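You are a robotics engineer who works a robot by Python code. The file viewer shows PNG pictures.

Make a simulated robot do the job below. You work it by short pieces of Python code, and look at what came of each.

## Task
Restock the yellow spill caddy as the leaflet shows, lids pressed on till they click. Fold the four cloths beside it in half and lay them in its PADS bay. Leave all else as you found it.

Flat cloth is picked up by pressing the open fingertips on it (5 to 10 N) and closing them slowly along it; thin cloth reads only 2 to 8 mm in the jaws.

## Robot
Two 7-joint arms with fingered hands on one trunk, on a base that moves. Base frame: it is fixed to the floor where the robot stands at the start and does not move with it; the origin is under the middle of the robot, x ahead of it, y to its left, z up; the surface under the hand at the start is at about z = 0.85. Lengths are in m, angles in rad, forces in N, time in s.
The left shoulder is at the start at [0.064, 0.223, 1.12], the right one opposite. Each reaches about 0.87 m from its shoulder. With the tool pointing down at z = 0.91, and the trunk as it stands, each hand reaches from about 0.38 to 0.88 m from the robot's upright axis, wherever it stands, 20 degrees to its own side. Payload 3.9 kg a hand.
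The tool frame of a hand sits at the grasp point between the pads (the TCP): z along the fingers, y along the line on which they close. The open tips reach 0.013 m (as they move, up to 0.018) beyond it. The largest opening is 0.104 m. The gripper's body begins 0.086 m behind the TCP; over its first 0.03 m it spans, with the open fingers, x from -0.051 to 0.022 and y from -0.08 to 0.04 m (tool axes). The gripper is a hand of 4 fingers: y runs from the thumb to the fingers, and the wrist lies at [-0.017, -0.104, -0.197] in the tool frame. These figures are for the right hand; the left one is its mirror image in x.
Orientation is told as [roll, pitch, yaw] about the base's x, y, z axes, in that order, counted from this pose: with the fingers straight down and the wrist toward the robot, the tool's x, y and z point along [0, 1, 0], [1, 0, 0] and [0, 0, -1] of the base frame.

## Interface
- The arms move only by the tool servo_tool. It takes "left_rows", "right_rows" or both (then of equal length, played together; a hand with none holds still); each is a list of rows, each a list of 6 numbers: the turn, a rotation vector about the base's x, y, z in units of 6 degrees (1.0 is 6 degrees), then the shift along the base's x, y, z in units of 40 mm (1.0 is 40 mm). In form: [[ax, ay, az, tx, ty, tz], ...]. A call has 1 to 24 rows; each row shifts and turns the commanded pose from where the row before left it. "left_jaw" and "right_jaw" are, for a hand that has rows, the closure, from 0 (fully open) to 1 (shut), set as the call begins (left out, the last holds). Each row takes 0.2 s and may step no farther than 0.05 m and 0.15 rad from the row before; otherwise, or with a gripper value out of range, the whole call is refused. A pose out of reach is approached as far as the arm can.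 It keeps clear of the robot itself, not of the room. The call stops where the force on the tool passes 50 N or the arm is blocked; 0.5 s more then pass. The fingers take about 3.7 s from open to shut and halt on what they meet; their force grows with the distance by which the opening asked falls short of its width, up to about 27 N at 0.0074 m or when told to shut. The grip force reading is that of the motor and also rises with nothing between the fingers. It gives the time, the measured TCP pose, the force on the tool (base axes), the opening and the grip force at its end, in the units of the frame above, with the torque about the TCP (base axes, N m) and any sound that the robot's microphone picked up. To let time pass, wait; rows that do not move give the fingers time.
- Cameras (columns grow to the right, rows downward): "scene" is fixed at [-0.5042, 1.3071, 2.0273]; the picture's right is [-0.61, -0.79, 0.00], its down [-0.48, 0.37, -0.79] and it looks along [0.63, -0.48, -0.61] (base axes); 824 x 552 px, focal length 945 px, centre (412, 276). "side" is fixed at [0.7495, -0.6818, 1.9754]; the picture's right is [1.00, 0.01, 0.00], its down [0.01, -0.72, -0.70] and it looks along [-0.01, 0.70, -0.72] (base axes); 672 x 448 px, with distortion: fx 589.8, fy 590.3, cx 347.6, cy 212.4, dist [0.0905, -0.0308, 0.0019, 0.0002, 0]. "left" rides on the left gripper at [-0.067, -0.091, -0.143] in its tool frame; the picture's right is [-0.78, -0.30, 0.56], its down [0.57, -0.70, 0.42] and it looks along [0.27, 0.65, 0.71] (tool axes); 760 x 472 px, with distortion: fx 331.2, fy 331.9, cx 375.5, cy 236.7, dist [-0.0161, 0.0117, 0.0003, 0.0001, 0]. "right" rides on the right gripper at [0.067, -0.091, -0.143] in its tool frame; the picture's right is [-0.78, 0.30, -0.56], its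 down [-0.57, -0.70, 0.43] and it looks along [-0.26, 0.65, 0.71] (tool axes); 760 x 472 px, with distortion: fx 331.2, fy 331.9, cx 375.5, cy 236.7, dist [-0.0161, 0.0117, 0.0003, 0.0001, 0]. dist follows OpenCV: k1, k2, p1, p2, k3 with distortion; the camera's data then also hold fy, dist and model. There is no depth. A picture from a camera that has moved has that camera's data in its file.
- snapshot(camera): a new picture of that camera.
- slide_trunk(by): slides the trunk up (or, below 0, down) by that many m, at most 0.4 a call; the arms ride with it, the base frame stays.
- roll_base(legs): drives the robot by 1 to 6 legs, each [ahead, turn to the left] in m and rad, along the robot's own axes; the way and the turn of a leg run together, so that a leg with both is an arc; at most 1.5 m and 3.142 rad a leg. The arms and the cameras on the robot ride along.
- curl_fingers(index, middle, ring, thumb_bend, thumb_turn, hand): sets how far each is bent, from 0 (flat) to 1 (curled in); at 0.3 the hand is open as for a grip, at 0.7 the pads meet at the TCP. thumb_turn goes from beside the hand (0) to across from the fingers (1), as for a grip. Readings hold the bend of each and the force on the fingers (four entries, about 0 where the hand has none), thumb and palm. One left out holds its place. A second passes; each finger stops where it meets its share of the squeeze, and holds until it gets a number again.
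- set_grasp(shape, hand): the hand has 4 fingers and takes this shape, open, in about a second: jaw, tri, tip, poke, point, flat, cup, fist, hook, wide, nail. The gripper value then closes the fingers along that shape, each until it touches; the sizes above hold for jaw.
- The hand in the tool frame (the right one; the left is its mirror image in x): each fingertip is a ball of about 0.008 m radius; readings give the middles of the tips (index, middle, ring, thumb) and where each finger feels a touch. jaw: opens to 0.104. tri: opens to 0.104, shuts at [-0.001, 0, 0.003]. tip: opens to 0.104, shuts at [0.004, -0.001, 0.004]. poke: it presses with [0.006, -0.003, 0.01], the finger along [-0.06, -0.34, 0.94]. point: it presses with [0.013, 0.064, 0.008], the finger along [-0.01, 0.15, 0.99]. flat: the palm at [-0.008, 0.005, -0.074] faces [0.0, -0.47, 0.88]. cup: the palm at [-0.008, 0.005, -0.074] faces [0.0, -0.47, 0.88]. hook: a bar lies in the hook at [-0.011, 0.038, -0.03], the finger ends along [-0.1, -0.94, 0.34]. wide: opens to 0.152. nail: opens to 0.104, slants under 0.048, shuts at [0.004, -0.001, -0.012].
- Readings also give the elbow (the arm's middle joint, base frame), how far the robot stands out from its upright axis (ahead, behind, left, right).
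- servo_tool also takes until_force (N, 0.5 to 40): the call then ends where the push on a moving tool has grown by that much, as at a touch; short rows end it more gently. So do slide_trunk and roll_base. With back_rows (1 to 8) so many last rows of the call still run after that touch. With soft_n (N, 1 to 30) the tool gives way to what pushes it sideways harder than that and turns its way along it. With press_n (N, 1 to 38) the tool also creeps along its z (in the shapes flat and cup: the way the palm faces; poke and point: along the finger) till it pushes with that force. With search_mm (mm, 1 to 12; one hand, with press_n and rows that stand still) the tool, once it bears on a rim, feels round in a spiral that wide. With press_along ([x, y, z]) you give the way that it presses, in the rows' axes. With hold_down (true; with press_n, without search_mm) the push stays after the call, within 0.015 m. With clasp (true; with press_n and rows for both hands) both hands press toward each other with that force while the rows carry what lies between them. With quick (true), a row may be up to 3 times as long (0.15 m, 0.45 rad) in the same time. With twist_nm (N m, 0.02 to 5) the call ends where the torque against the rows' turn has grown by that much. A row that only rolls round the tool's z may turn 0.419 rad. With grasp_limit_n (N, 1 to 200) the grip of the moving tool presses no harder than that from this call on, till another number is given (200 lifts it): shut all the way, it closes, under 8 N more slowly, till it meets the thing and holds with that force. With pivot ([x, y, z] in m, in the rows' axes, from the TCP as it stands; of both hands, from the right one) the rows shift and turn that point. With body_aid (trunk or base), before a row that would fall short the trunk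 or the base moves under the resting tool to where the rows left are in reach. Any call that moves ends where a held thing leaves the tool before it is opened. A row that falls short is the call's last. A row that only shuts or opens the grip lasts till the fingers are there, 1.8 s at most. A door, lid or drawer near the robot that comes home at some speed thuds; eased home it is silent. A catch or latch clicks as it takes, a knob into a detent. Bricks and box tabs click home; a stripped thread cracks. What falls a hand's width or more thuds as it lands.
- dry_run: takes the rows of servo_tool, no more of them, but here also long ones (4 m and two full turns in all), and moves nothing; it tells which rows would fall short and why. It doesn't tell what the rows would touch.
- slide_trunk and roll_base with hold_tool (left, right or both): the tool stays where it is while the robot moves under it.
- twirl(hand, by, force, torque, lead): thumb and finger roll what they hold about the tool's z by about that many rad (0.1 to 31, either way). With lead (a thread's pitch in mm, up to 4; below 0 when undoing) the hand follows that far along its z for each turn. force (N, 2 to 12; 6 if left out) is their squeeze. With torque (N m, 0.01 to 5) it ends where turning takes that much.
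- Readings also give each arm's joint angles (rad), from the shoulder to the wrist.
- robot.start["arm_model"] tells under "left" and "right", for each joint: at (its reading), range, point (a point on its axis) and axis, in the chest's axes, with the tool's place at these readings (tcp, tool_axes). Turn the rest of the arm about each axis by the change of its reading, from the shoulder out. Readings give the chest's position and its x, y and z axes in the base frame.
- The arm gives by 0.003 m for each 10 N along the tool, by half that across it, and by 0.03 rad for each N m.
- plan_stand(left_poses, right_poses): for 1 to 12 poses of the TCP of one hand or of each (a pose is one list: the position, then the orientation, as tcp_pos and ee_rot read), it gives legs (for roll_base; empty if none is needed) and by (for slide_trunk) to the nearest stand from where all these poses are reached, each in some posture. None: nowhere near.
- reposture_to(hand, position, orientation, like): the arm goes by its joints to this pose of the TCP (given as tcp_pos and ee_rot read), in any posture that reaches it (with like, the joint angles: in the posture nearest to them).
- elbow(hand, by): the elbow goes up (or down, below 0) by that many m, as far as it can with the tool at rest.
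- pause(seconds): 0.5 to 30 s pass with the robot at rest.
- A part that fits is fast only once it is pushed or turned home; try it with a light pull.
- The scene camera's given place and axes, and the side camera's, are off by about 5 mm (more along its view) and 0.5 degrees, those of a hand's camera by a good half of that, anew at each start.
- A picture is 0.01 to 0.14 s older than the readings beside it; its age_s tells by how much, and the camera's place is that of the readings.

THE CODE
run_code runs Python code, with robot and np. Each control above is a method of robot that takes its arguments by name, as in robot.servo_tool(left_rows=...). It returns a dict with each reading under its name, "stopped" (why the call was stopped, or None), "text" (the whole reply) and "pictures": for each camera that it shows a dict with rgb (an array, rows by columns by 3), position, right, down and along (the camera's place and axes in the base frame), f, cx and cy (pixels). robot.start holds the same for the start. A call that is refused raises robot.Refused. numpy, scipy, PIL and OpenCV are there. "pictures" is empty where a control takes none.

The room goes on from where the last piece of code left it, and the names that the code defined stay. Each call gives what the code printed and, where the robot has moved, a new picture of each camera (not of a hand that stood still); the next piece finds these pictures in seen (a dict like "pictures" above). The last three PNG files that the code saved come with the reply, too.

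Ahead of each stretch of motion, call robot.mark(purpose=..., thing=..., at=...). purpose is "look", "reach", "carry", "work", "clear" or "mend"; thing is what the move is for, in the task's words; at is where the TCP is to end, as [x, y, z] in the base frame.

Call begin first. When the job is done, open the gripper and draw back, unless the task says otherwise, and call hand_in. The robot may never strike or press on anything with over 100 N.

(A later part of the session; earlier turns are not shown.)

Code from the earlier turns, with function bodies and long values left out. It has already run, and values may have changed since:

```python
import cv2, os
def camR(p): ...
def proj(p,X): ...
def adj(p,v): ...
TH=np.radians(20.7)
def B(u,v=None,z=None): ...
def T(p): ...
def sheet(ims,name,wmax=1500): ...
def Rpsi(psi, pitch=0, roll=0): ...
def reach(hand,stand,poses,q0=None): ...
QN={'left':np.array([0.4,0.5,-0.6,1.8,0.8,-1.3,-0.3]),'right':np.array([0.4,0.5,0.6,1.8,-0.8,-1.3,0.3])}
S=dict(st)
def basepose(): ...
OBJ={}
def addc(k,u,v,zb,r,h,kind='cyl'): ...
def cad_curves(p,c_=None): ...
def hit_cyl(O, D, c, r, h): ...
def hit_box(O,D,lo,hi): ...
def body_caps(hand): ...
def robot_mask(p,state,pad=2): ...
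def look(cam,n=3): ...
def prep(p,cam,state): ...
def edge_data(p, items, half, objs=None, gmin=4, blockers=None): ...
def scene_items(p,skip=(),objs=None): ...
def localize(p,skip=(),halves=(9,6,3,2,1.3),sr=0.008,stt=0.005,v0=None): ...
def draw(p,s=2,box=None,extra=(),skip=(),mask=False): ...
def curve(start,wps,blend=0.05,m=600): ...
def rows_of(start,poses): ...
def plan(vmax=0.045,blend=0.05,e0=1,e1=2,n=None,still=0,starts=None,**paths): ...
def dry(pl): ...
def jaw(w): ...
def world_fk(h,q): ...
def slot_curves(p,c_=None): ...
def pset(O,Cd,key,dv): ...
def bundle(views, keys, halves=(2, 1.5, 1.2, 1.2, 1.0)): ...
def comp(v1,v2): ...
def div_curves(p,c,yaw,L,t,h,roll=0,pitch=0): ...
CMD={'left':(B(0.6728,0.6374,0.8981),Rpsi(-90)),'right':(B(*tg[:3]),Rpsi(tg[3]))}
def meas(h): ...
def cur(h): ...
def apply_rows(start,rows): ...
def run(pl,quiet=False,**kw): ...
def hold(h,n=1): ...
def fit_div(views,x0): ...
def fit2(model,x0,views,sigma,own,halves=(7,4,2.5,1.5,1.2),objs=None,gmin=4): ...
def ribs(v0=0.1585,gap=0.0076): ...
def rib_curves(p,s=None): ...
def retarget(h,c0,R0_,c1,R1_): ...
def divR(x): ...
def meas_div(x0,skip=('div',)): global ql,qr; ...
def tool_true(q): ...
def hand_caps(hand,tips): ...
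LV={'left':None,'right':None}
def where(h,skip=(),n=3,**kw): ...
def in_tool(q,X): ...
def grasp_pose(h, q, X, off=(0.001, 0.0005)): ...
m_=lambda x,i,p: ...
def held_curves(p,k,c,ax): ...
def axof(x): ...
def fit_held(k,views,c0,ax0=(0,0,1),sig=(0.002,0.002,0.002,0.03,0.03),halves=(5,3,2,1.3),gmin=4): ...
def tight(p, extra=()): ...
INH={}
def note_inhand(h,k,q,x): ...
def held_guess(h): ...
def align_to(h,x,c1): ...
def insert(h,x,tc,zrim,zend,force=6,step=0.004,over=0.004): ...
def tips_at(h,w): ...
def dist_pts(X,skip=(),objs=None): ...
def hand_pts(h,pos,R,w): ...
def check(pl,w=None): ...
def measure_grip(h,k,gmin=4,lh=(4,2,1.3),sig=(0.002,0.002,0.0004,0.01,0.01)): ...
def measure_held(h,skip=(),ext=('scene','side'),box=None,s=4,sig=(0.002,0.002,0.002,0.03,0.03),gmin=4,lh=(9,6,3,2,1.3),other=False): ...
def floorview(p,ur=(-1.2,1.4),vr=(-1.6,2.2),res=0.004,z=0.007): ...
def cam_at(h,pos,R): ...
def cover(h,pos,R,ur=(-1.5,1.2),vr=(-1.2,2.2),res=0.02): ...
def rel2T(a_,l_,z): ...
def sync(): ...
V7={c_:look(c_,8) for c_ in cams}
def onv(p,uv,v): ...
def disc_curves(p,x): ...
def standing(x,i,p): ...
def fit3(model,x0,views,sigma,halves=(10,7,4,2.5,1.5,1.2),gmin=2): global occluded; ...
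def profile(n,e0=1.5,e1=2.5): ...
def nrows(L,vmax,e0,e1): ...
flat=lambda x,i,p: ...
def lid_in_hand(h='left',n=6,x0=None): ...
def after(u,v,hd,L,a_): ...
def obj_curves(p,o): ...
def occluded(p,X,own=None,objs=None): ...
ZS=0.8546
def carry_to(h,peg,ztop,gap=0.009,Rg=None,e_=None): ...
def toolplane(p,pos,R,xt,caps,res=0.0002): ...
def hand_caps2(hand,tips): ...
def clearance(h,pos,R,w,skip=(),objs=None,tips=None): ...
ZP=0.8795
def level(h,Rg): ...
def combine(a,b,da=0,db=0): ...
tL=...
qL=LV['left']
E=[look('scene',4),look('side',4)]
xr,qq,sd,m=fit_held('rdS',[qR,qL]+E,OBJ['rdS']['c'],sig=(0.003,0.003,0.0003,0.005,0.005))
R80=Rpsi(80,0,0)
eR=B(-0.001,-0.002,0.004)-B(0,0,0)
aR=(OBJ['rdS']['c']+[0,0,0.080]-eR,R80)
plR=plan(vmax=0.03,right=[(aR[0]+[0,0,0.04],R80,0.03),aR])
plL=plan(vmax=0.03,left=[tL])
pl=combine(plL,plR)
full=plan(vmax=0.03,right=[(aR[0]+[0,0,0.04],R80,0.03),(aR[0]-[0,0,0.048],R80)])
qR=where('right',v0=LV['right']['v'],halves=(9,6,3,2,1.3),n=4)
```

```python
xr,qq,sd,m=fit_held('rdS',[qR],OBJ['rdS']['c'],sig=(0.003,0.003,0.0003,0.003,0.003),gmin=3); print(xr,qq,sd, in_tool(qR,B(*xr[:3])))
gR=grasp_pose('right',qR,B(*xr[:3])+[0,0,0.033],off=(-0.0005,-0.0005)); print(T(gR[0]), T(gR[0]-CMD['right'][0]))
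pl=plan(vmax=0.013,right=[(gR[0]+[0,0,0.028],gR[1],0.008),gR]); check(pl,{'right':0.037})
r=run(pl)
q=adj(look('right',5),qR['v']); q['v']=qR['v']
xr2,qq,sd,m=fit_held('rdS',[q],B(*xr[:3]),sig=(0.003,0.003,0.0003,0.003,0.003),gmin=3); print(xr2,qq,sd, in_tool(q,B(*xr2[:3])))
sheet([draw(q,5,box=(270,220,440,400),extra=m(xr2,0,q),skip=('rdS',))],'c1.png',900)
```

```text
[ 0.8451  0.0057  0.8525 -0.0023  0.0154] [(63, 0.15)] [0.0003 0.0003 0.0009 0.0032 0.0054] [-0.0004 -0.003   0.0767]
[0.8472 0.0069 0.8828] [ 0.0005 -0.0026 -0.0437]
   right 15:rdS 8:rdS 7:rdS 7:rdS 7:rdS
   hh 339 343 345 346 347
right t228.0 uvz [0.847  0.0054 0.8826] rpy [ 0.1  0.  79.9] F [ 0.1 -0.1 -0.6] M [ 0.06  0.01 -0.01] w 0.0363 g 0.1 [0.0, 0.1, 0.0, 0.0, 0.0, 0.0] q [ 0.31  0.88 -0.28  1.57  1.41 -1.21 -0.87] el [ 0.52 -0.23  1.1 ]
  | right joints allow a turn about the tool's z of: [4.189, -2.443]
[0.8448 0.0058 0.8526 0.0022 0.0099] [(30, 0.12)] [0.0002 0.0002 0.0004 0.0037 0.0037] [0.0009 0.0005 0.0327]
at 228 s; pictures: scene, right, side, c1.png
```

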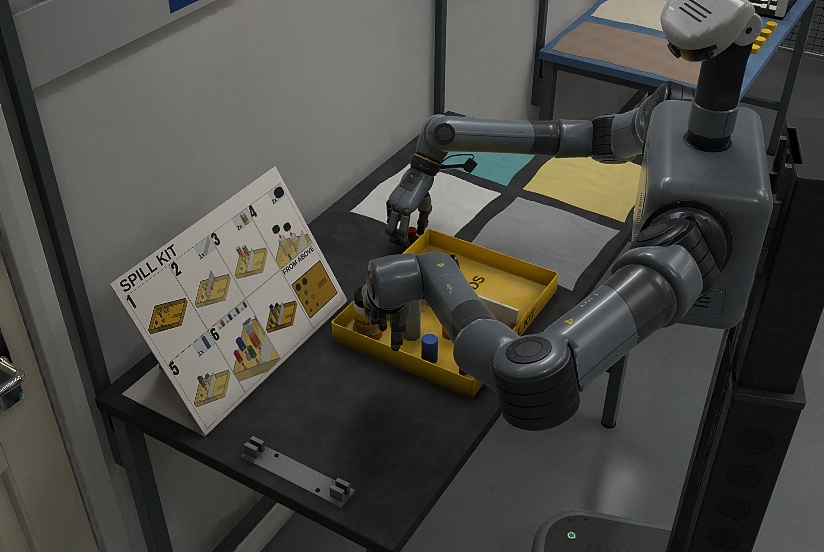

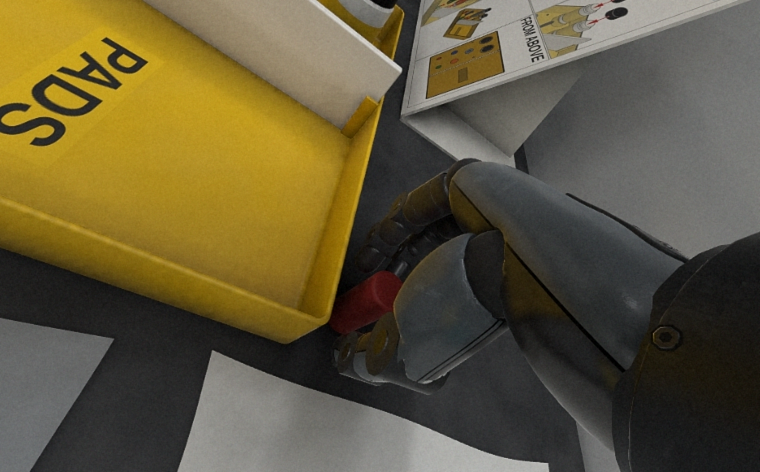

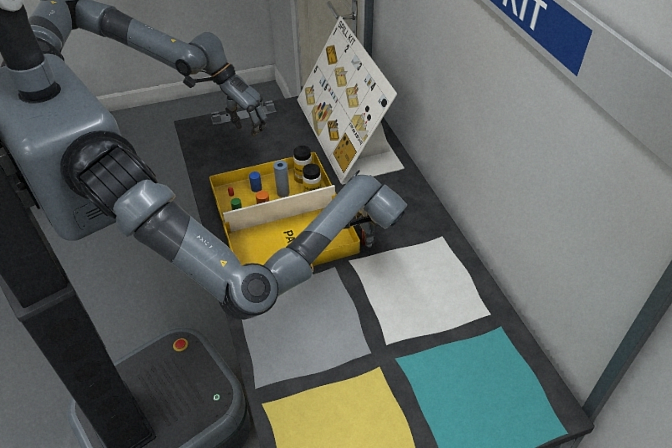

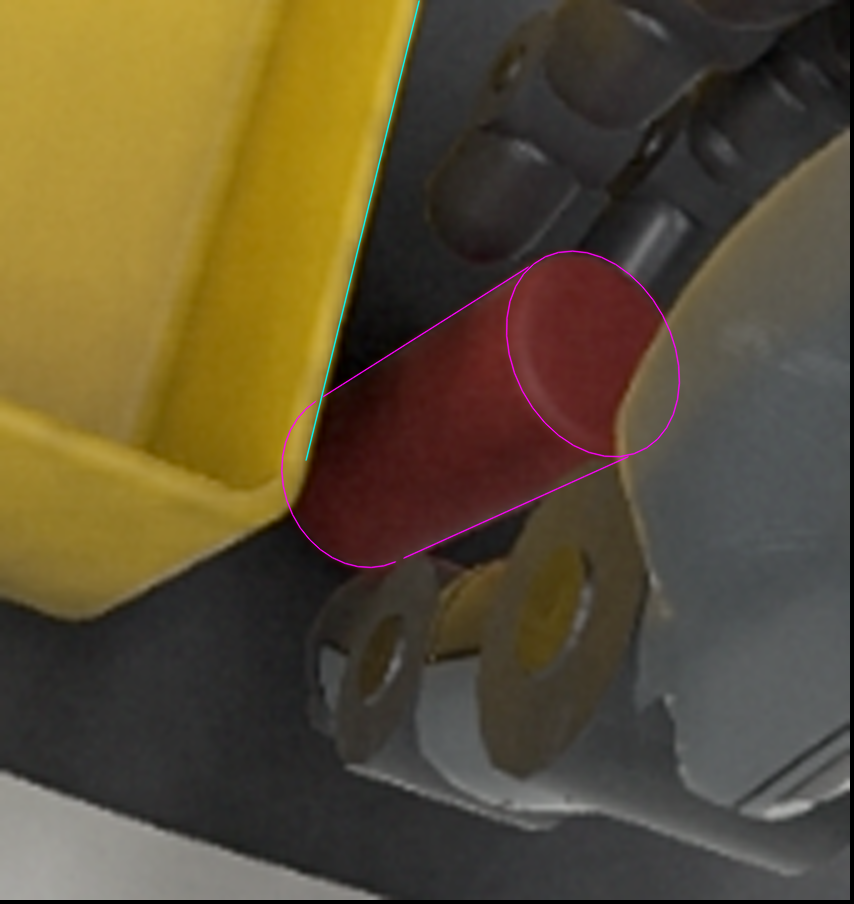

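```python
r=run(hold('right',1),right_jaw=1.0,grasp_limit_n=7)
print(S['right_fingertips'], S.get('right_touch'))
q=adj(look('right',5),qR['v']); q['v']=qR['v']
xr3,qq,sd,m=fit_held('rdS',[q],B(*xr2[:3]),sig=(0.003,0.003,0.0003,0.03,0.03),gmin=3,halves=(7,5,3,2,1.3)); print(xr3,qq,sd); note_inhand('right','rdS',q,xr3)
sheet([draw(q,5,box=(270,220,440,400),extra=m(xr3,0,q),skip=('rdS',))],'c1.png',900)
```

```text
right t229.7 uvz [0.8471 0.0053 0.8831] rpy [ 0.   0.  79.9] F [ 0.1 -0.5 -0.1] M [0.04 0.03 0.01] w 0.0111 g 5.3 [3.8, 1.6, 0.0, 0.0, 5.7, 0.0] q [ 0.31  0.88 -0.28  1.58  1.41 -1.21 -0.87] el [ 0.52 -0.23  1.1 ]
  | right joints allow a turn about the tool's z of: [4.189, -2.443]
[[0.008, 0.0151, 0.0048], [-0.0105, 0.0145, 0.0044], [-0.0296, -0.0068, -0.0579], [-0.0004, -0.016, 0.0029]] [[0.0058, 0.0103, 0.0038], [-0.0068, 0.0089, 0.0039], None, [-0.0006, -0.0104, 0.0028]]
[ 0.8457  0.0043  0.8526 -0.007   0.0127] [(18, 0.09)] [0.0002 0.0002 0.0003 0.0061 0.0081]
  in hand [-0.     -0.0008  0.0332] [ 0.0078  0.0109 -0.9999]
at 230 s; pictures: scene, right, side, c1.png
```

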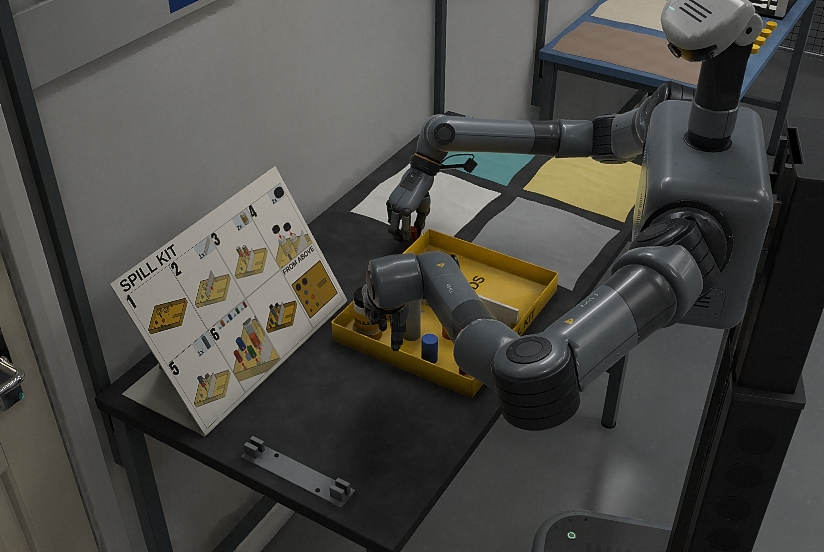

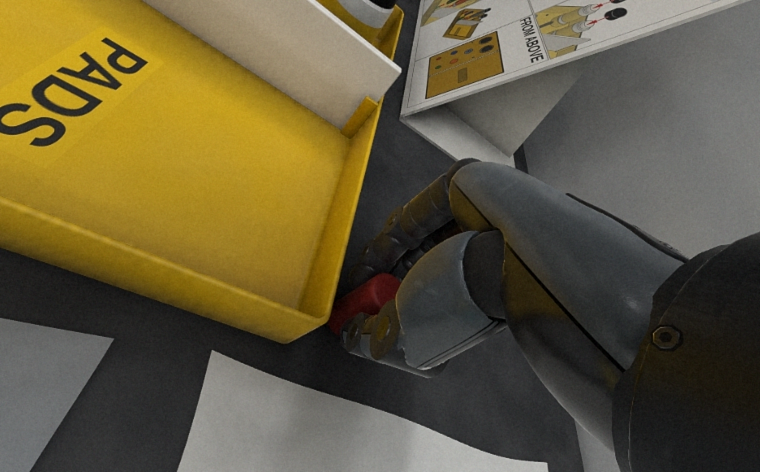

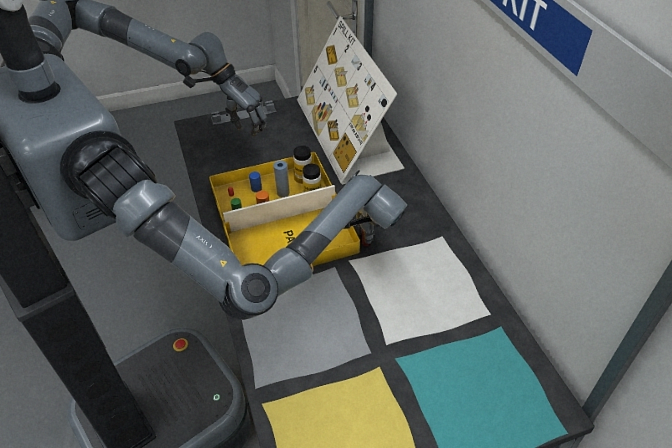

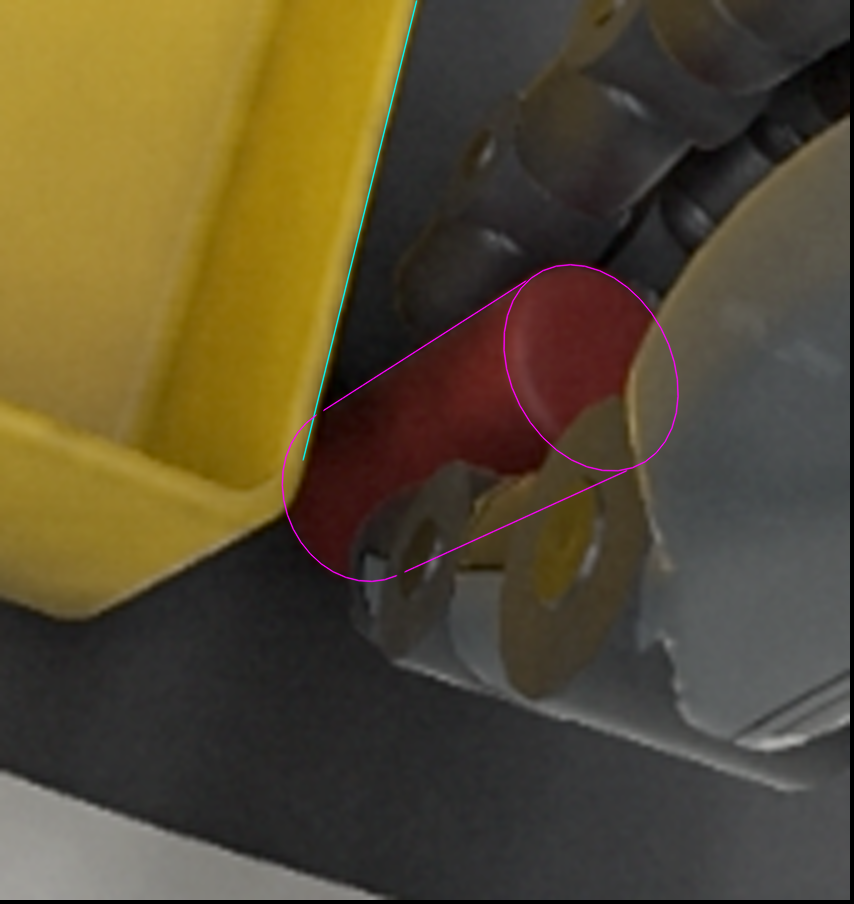

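```python
pR,RR=CMD['right']
INH['right']=('rdS',np.array([-0.0005,-0.0002,0.034]),np.array([0.005,0.01,-1.])/np.linalg.norm([0.005,0.01,-1.]))
eR=B(-0.0015,0.0003,0.0055)-B(0,0,0)
RgR=level('right',Rpsi(40,0,0))
tR=carry_to('right',OBJ['rdP']['c'],ZP,gap=0.009,Rg=RgR,e_=eR); print(T(tR[0]))
pl=plan(vmax=0.035,e0=3,e1=3,right=[(pR+[0,0,0.085],RR,0.03),(B(0.68,0.125,0.982),Rpsi(55,0,0),0.06),((tR[0][0],tR[0][1],0.975),tR[1],0.035),tR]); check(pl); d=dry(pl)
if 'every row is in reach' in d['text']:
    robot.mark(purpose='carry',thing='red sleeve',at=list(map(float,tR[0])))
    r=run(pl)
    if not r.get('stopped'):
        print(S['right_fingertips'], S.get('right_touch'))
        x=measure_held('right',other=True)
```

```text
[0.5652 0.2904 0.917 ]
   right 14:wall 16:wall 33 59 65 68 72 62 52 45 44 45 40 47 65 58 41 29 24
   held 17:wall 17:wall 18:wall 37 43 48 65 61 44 28 23 23 40 42 50 49 29 13:rdP 5:rdP
   hh 346 344 342 331 304 277 250 225 201 176 151 126 103 84 73 70 71 73 75
DRY {'right_rows': 19} every row is in reach
right fingertips at the last pose, as now bent (base frame): [[0.427, 0.488, 0.912], [0.443, 0.478, 0.913], [0.449, 0.449, 0.975], [0.418, 0.456, 0.914]]
right t234.0 uvz [0.565  0.2898 0.9164] rpy [ 0.4 -0.5 40.2] F [ 0.  -0.2 -0.6] M [ 0.04 -0.    0.  ] w 0.0117 g 6.9 [5.1, 1.9, 0.0, 0.0, 6.7, 0.1] q [ 0.25  0.44 -1.12  2.2  -0.1  -1.47  0.92] el [ 0.46 -0.12  1.01]
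  | right joints allow a turn about the tool's z of: [1.047, -2.618]
[[0.0085, 0.014, 0.0047], [-0.0105, 0.0145, 0.0044], [-0.0299, -0.0042, -0.0642], [-0.0004, -0.016, 0.0029]] [[0.0051, 0.0094, 0.0037], [-0.0073, 0.0089, 0.0029], None, [-0.0015, -0.0113, 0.0035]]
right (110, 0.26, 0.76) rot [ 0.0258 -0.0104 -0.0085] cam shift [-0.0036 -0.0036  0.0059] tcp true-told [-0.0021 -0.0009  0.0073]
  carried guess [0.5635 0.2897 0.8898] [-0.0084 -0.0266]
  hand cam      [ 0.5639  0.2905  0.8904 -0.0026 -0.0246] [(24, 0.04)] [0.0009 0.0002 0.0017 0.0097 0.0077]
left (354, 0.26, 0.81) rot [-0.0115  0.0014 -0.0041] cam shift [-0.0017 -0.0039 -0.0014] tcp true-told [-0.002  -0.006  -0.0013]
  all cams      [ 0.5653  0.2908  0.8879 -0.0027 -0.0263] [(26, 0.11), (33, 0.15), (0, -1), (20, 0.21)] [0.0001 0.0001 0.0001 0.003  0.0044]
  in hand [-0.0008  0.0018  0.0359] [ 0.0012  0.0144 -0.9999]
at 234 s; pictures: scene, right, side, c1.png
```

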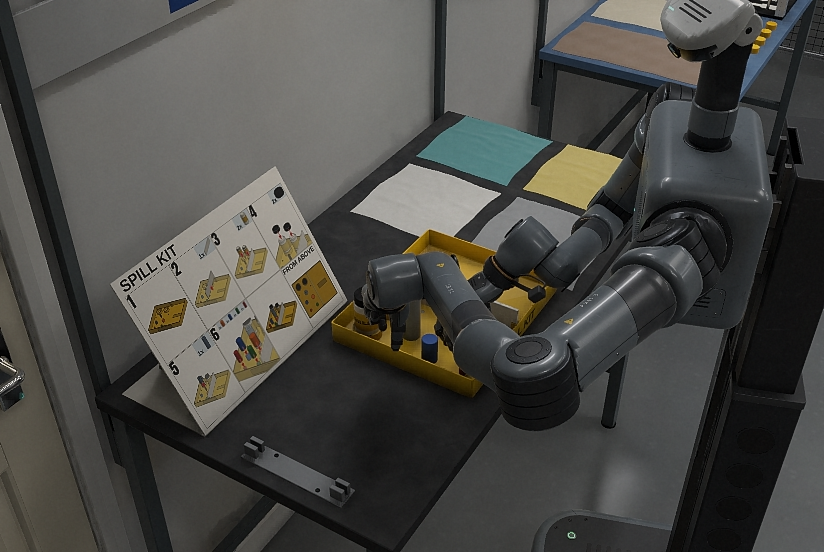

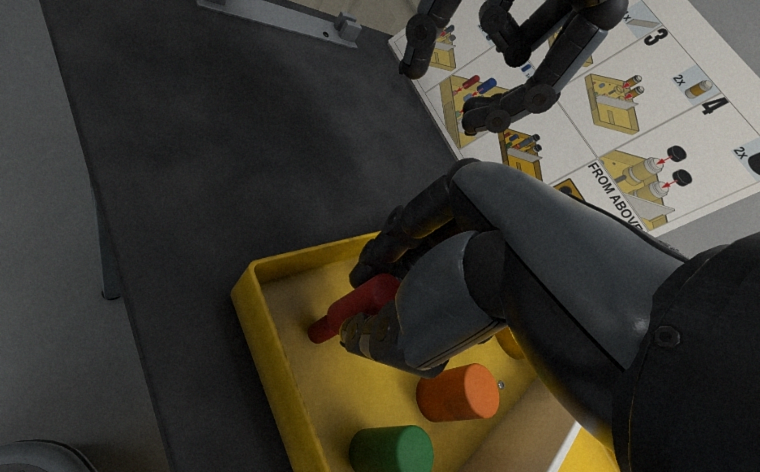

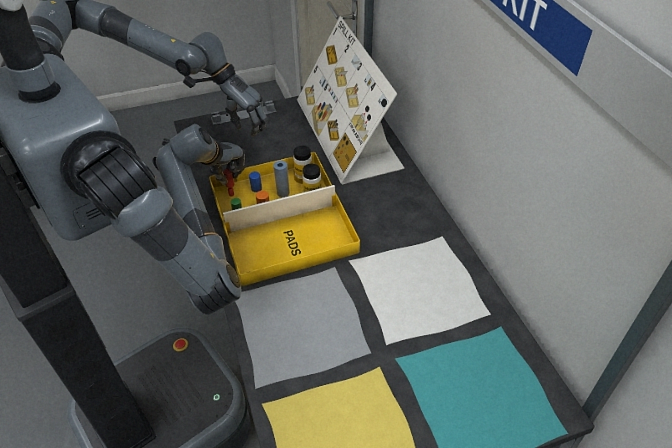

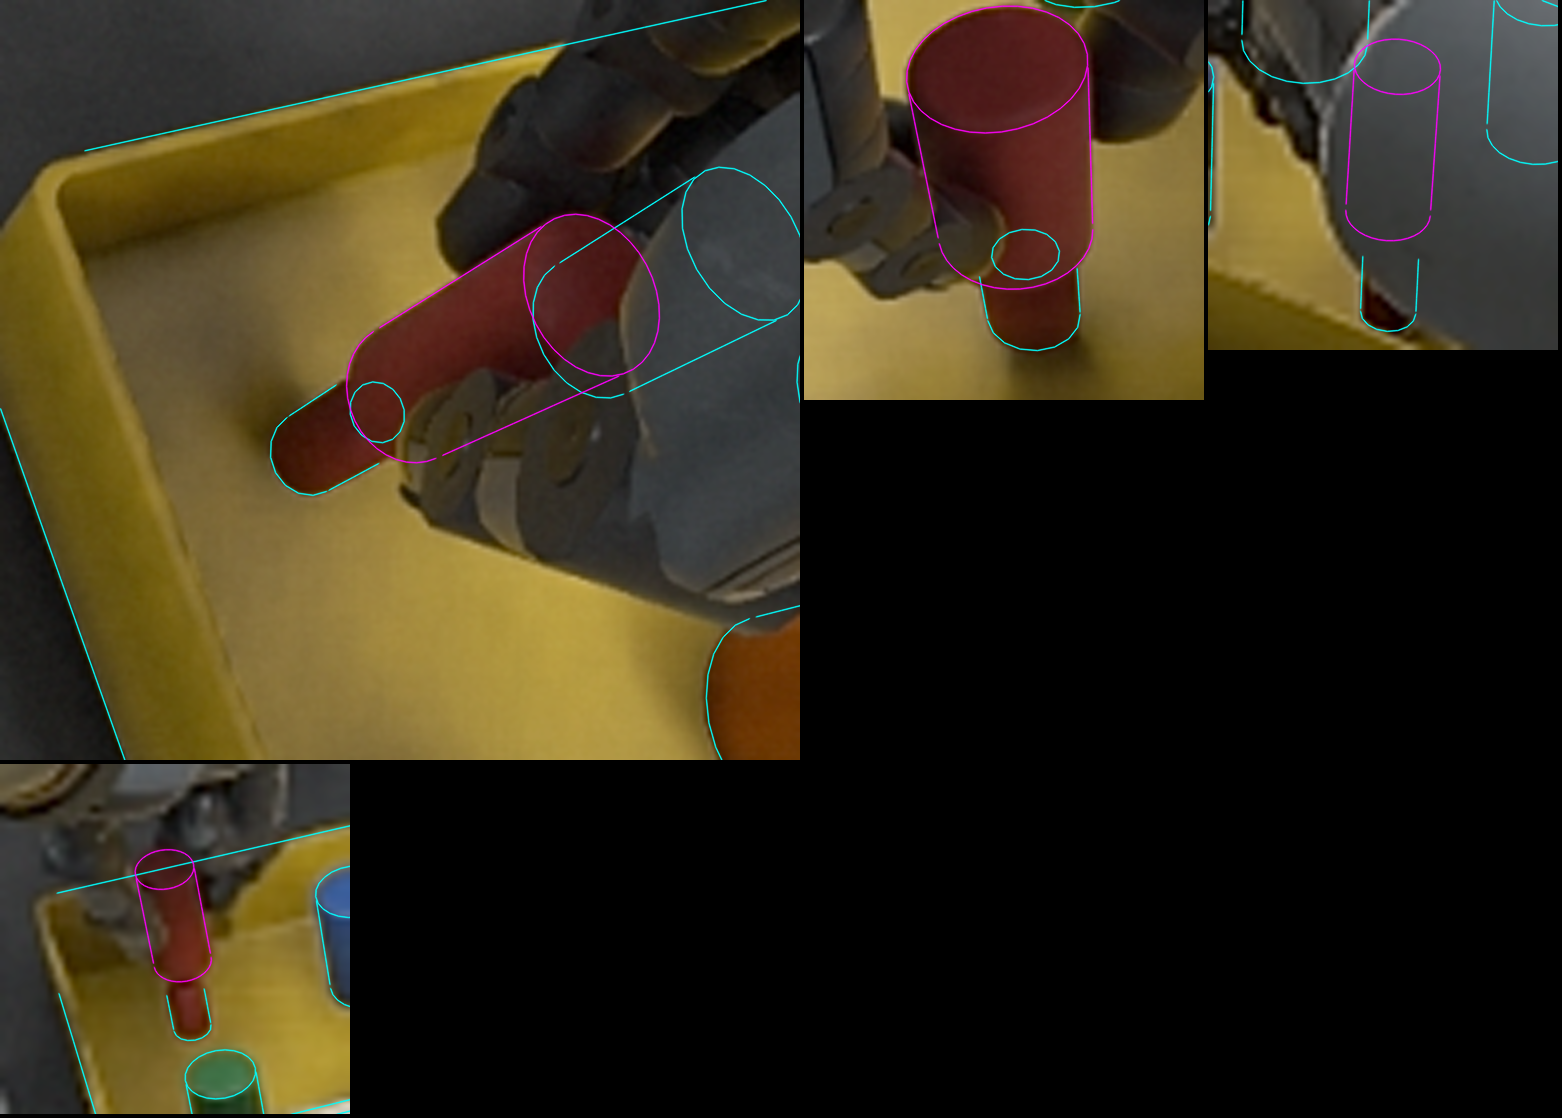

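```python
tc=OBJ['rdP']['c']
t1=align_to('right',x,[tc[0],tc[1],ZS]); print(T(t1[0]))
cs=[clearance('right',t1[0]+eR+[0,0,dz],t1[1],w_,skip=('rdS','rdP')) for dz in (0.01,0,-0.002) for w_ in (0.016,0.028)]; print(cs)
if min(c_[0] for c_ in cs)>=3:
    robot.mark(purpose='carry',thing='red sleeve',at=list(map(float,t1[0])))
    zb=insert('right',x,tc,ZP,ZS,force=5)
    OBJ['rdP']['hidden']=True
    x=measure_held('right',other=True)
```

```text
[0.5641 0.2908 0.8837]
[(14, 'wall'), (12, 'wall'), (10, 'wall'), (8, 'wall'), (10, 'wall'), (7, 'wall')]
right t236.7 uvz [0.5645 0.2905 0.8811] rpy [-0.8  0.5 40.1] F [ 0.1 -1.   2.5] M [0.02 0.   0.  ] w 0.0117 g 6.7 [4.7, 2.2, 0.0, 0.1, 7.1, 0.0] q [ 0.24  0.43 -1.16  2.11 -0.13 -1.4   0.93] el [ 0.46 -0.12  1.  ]
  | right joints allow a turn about the tool's z of: [1.047, -2.443]
  bottom now at about 0.8526 (rim 0.8795, seat 0.8546)
right (80, 0.22, 0.82) rot [ 0.0154 -0.0117 -0.006 ] cam shift [-0.0032 -0.002   0.0047] tcp true-told [-0.0015 -0.0004  0.0061]
  carried guess [0.5654 0.2906 0.8513] [-0.0035  0.0113]
  hand cam      [ 0.5655  0.2906  0.8509  0.0073 -0.002 ] [(19, 0.14)] [0.001  0.0002 0.0017 0.0343 0.0136]
left (332, 0.27, 0.8) rot [-0.0114 -0.0012 -0.0032] cam shift [-0.0021 -0.0042 -0.0022] tcp true-told [-0.002  -0.0062 -0.0019]
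  all cams      [0.5644 0.2905 0.8527 0.0156 0.0137] [(19, 0.14), (21, 0.18), (0, -1), (20, 0.38)] [0.0001 0.0001 0.0002 0.007  0.0054]
  in hand [-0.0001  0.0009  0.0343] [-0.0084  0.0298 -0.9995]
at 237 s; pictures: scene, right, side, c1.png
```

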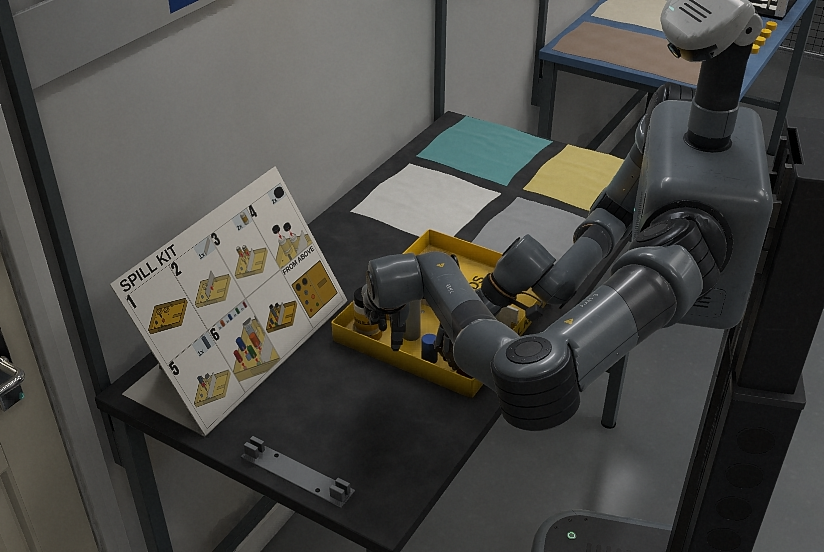

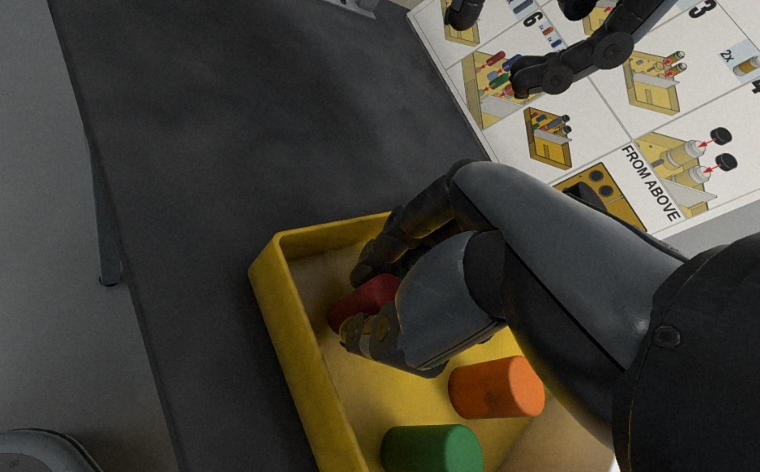

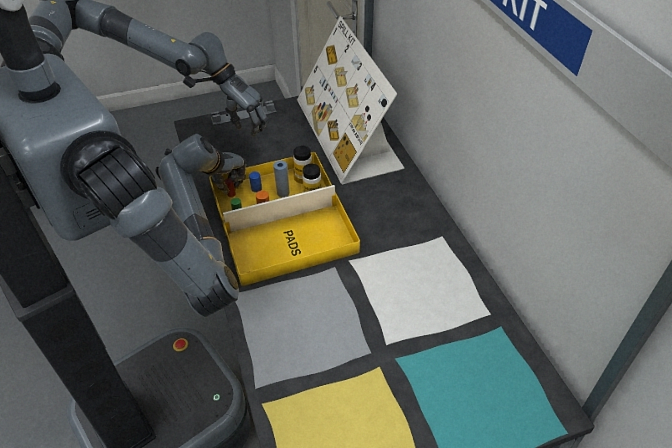

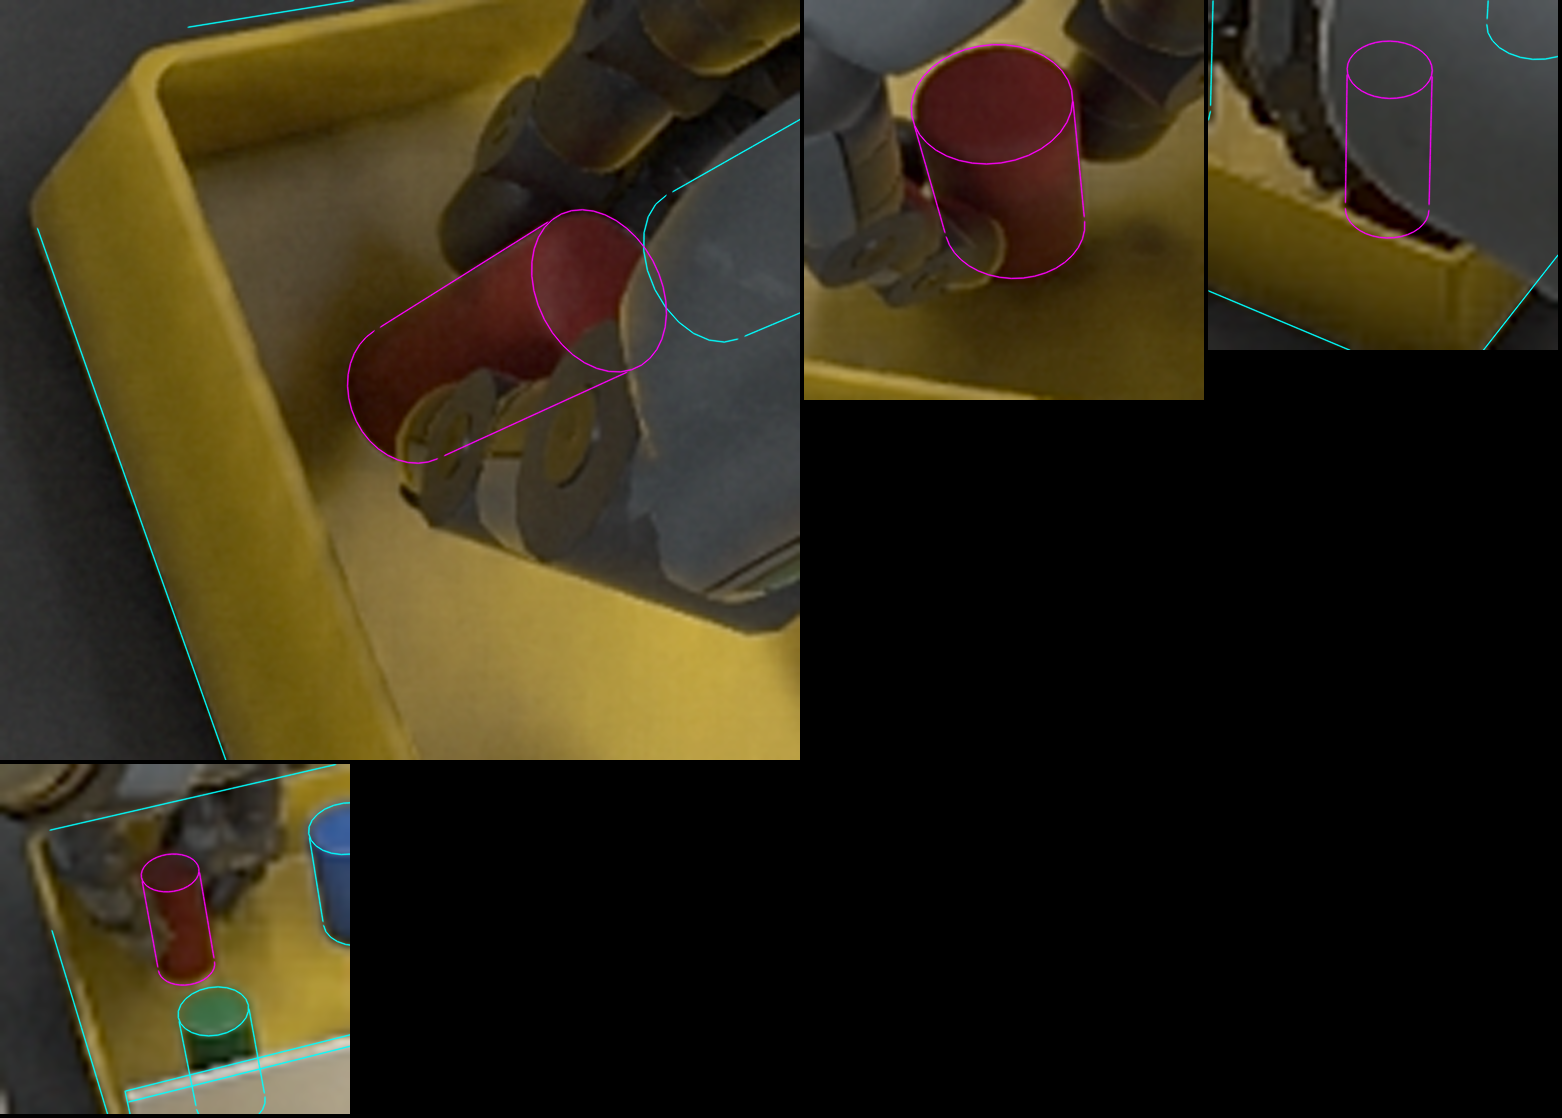

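```python
print(V7.keys(), basepose())
```

```text
dict_keys(['scene', 'side', 'left', 'right']) (np.float64(0.21030424174817713), np.float64(0.12738628616426603), np.float64(18.49031318694831), 1.2683)
at 237 s; pictures: none, as the robot has not moved
```

```python
def topview(p,ur=(0.44,1.10),vr=(-0.62,0.20),z=0.852,res=0.001,gam=0.75,grid=0.05,raw=False):
    us=np.arange(ur[1],ur[0],-res); vs=np.arange(vr[1],vr[0],-res); Vv,Uu=np.meshgrid(vs,us)
    c_,s_=np.cos(TH),np.sin(TH)
    pts=np.stack([c_*Uu.ravel()-s_*Vv.ravel(),s_*Uu.ravel()+c_*Vv.ravel(),np.full(Uu.size,z)],1)
    uv=proj(p,pts).astype(np.float32); dep=((pts-p['position'])@camR(p)[2]); uv[dep<0.02]=-10
    im=np.ascontiguousarray(cv2.remap((255*(p['rgb']/255.)**gam).astype(np.uint8),uv[:,0].reshape(Uu.shape),uv[:,1].reshape(Uu.shape),cv2.INTER_CUBIC))
    if raw: return im,Uu,Vv
    for v in np.arange(np.ceil(vr[0]/grid)*grid,vr[1],grid):
        x_=int((vr[1]-v)/res); cv2.putText(im,'%.2f'%v,(x_-15,12),cv2.FONT_HERSHEY_SIMPLEX,0.35,(255,0,255),1)
        for u in np.arange(np.ceil(ur[0]/grid)*grid,ur[1],grid): cv2.drawMarker(im,(x_,int((ur[1]-u)/res)),(255,0,255),cv2.MARKER_CROSS,3,1)
    for u in np.arange(np.ceil(ur[0]/grid)*grid,ur[1],grid): cv2.putText(im,'%.2f'%u,(2,int((ur[1]-u)/res)+4),cv2.FONT_HERSHEY_SIMPLEX,0.35,(255,0,255),1)
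    return im
print(B(1,0,0),np.cos(TH))
ps=look('side',6); pc=look('scene',6)
sheet([topview(ps),topview(pc),topview(V7['side']),topview(V7['scene'])],'c1.png',1700)
```

```text
[0.9354 0.3535 0.    ] 0.9354440308298674
at 237 s; pictures: c1.png
```

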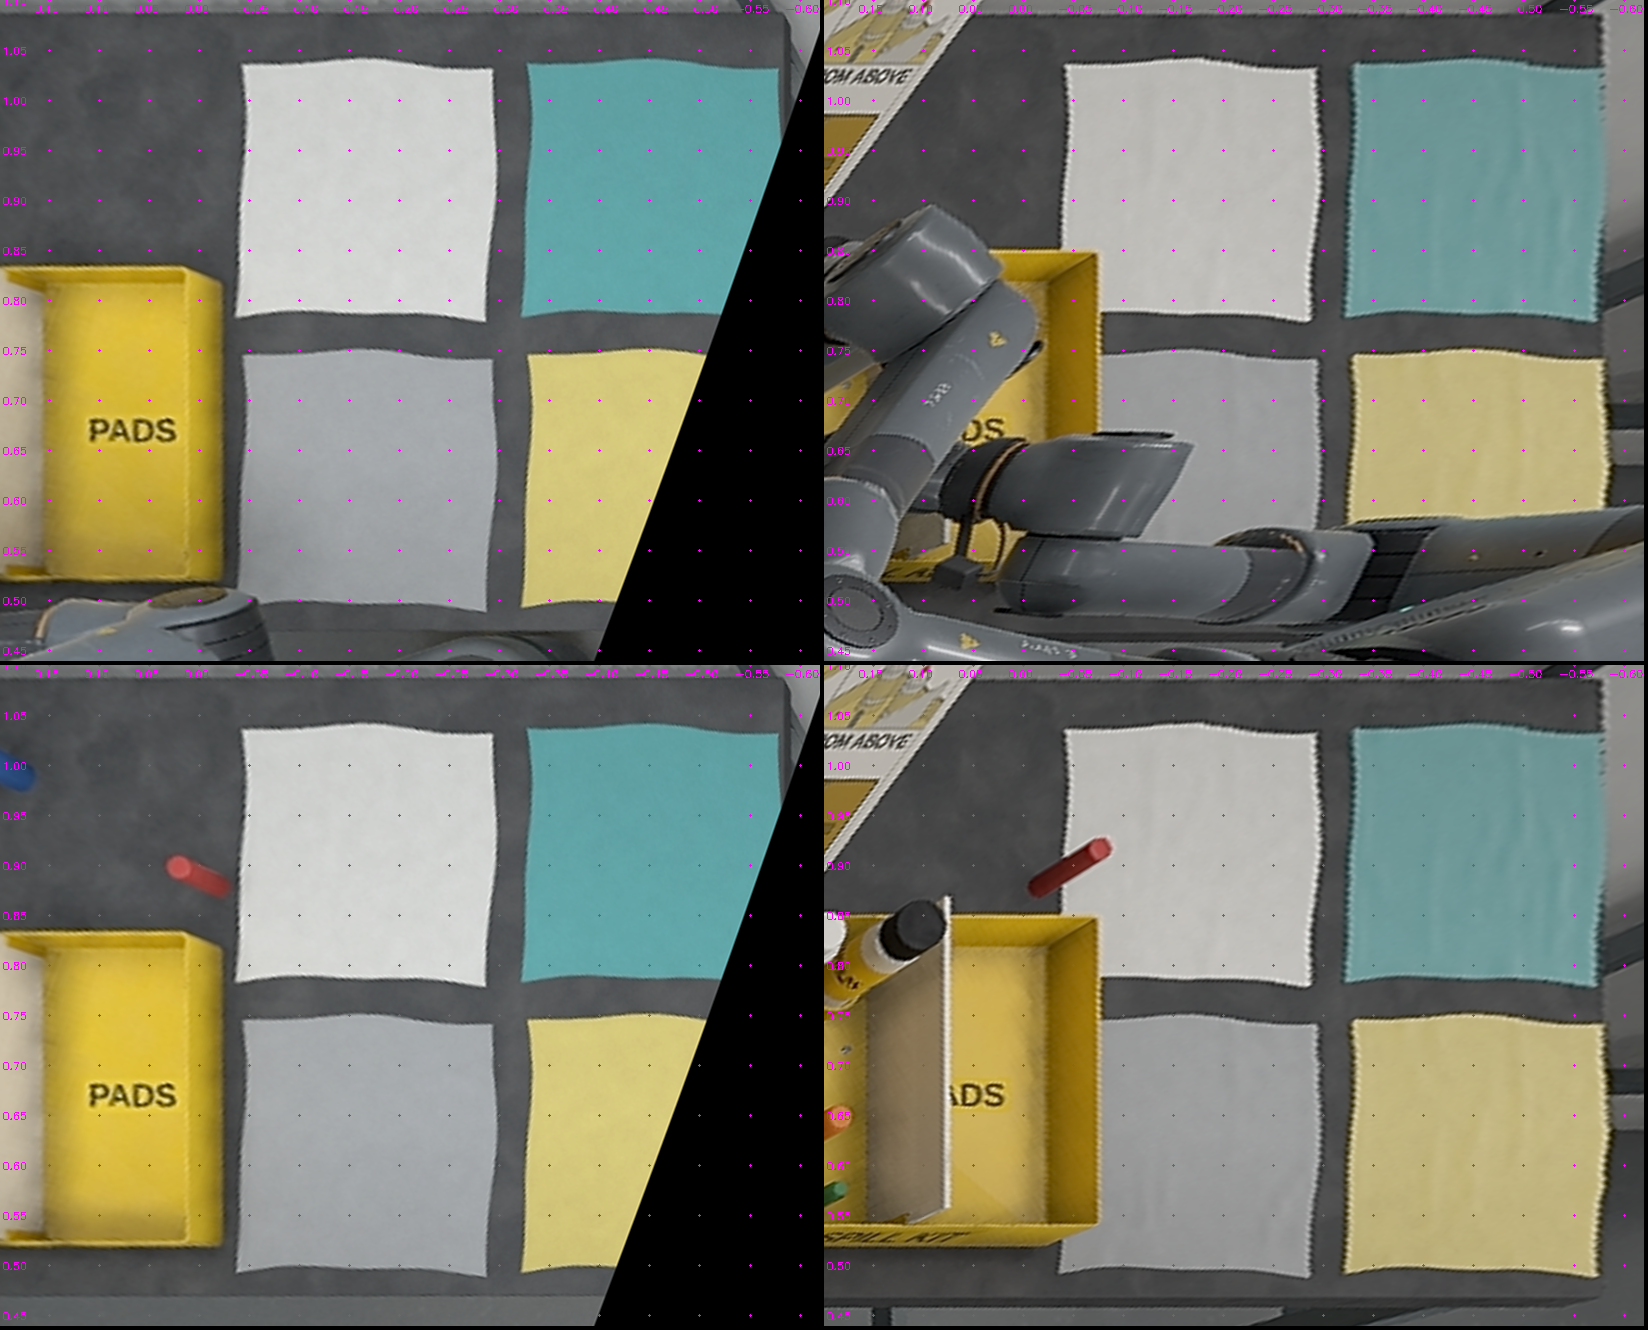

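```python
def cloth_mask(p,seed,ur=(0.44,1.10),vr=(-0.62,0.0),tol=14):
    im,Uu,Vv=topview(p,ur,vr,raw=True); g_=cv2.GaussianBlur(im,(0,0),1).astype(float).mean(2)
    i,j=int((ur[1]-seed[0])/0.001),int((vr[1]-seed[1])/0.001); thr=(g_[i,j]+78)/2
    n_,lab=cv2.connectedComponents((g_>thr).astype(np.uint8)); return lab==lab[i,j],Uu,Vv
CL={}
for k,seed,p in [('white',(0.91,-0.167),ps),('gray',(0.62,-0.167),V7['side']),('teal',(0.91,-0.45),V7['scene']),('teal',(0.91,-0.45),ps),('yellow',(0.62,-0.45),V7['scene']),('yellow',(0.70,-0.40),ps)]:
    m_,Uu,Vv=cloth_mask(p,seed,vr=(-0.60,-0.028))
    cu=0.912 if seed[0]>0.8 else 0.621
    out=[]
    for du in (-0.11,-0.075,0,0.075,0.11):
        i=int((1.10-cu-du)/0.001); v_=Vv[i][m_[i]]; out.append((round(v_.max(),3),round(v_.min(),3),round((v_.max()+v_.min())/2,4)) if len(v_) else None)
    j=int((-0.028-(-0.167 if seed[1]>-0.3 else -0.454))/0.001); u_=Uu[:,j][m_[:,j]]
    print(k,p['cam'],'centroid %.4f %.4f'%(Uu[m_].mean(),Vv[m_].mean()),'area',m_.sum(),'u',u_.min().round(3),u_.max().round(3),[tuple(map(float,o)) if o else None for o in out])
print(QN)
for h in ('left','right'): print([ (np.round(j['range'],2).tolist()) for j in robot.start['arm_model'][h]['joints']] if 'joints' in robot.start['arm_model'][h] else robot.start['arm_model'][h])
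```

```text
white side centroid 0.9115 -0.1666 area 62626 u 0.787 1.041 [(-0.038, -0.285, -0.1615), (-0.04, -0.287, -0.1635), (-0.041, -0.295, -0.168), (-0.046, -0.293, -0.1695), (-0.044, -0.292, -0.168)]
gray side centroid 0.6214 -0.1671 area 62425 u 0.497 0.75 [(-0.038, -0.285, -0.1615), (-0.041, -0.287, -0.164), (-0.042, -0.296, -0.169), (-0.047, -0.292, -0.1695), (-0.045, -0.291, -0.168)]
teal scene centroid 0.9169 -0.4617 area 67498 u 0.787 1.041 [(-0.321, -0.572, -0.4465), (-0.325, -0.571, -0.448), (-0.327, -0.599, -0.463), (-0.332, -0.599, -0.4655), (-0.329, -0.599, -0.464)]
teal side centroid 0.9170 -0.4434 area 57962 u 0.787 1.041 [(-0.323, -0.525, -0.424), (-0.325, -0.538, -0.4315), (-0.327, -0.564, -0.4455), (-0.332, -0.578, -0.455), (-0.33, -0.577, -0.4535)]
yellow scene centroid 0.6208 -0.4524 area 63085 u 0.497 0.751 [(-0.322, -0.572, -0.447), (-0.324, -0.572, -0.448), (-0.326, -0.582, -0.454), (-0.332, -0.578, -0.455), (-0.329, -0.578, -0.4535)]
yellow side centroid 0.6362 -0.3971 area 33542 u 0.603 0.751 [(-0.324, -0.419, -0.3715), (-0.325, -0.433, -0.379), (-0.327, -0.46, -0.3935), (-0.332, -0.488, -0.41), (-0.33, -0.5, -0.415)]
{'left': array([ 0.4,  0.5, -0.6,  1.8,  0.8, -1.3, -0.3]), 'right': array([ 0.4,  0.5, -0.6,  1.8,  0.8, -1.3, -0.3])}
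{'at': [-0.27035, 1.04353, 0.90129, 2.3164, 1.33692, -1.72159, 0.2597], 'range': [[-1.15192, 2.96706], [-0.40143, 2.56563], [-2.56563, 2.56563], [0.03491, 2.51327], [-2.86234, 2.86234], [-2.00713, 2.00713], [-3.00197, 3.00197]], 'point': [[0.0698, 0.1534, 0.0001], [0.0643, 0.2226, 0.0008], [0.0473, 0.2969, -0.0406], [0.0296, 0.4837, -0.1223], [0.114, 0.4841, -0.0472], [0.2831, 0.4855, 0.1229], [0.3161, 0.4859, 0.0789]], 'axis': [[0.0, -0.9553, -0.2957], [0.9637, 0.0789, -0.2549], [0.1965, -0.8564, 0.4775], [0.6436, -0.2547, -0.7217], [-0.6767, 0.251, -0.6921], [-0.1986, -0.9675, -0.1566], [-0.5993, -0.0066, 0.8005]], 'slides': [False, False, False, False, False, False, False], 'tcp': [0.387, 0.47, -0.074], 'tool_axes': [[-0.0072, 1.0, 0.0028], [1.0, 0.0072, -0.0031], [-0.0032, 0.0028, -1.0]]}
{'at': [1.84446, 0.69098, -1.08298, 1.58424, -1.83085, 1.68093, -1.8881], 'range': [[-1.15192, 2.96706], [-0.40143, 2.56563], [-2.56563, 2.56563], [0.03491, 2.51327], [-2.86234, 2.86234], [-2.00713, 2.00713], [-3.00197, 3.00197]], 'point': [[0.0698, -0.1537, 0.0001], [0.0896, -0.2155, 0.025], [0.1668, -0.2407, 0.0555], [0.3529, -0.2715, 0.1349], [0.3997, -0.1767, 0.1751], [0.396, 0.0614, 0.2029], [0.4291, 0.0612, 0.159]], 'axis': [[0.0, -0.9554, 0.2954], [0.2705, -0.2844, -0.9198], [0.8901, -0.2903, 0.3515], [-0.4109, -0.1772, 0.8943], [0.1853, 0.9442, 0.2722], [-0.7569, 0.3138, -0.5732], [0.6025, -0.0045, -0.7981]], 'slides': [False, False, False, False, False, False, False], 'tcp': [0.5007, 0.0773, 0.0064], 'tool_axes': [[0.0043, 1.0, -0.0025], [1.0, -0.0043, 0.0009], [0.0009, -0.0025, -1.0]]}
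at 237 s; pictures: none, as the robot has not moved
```

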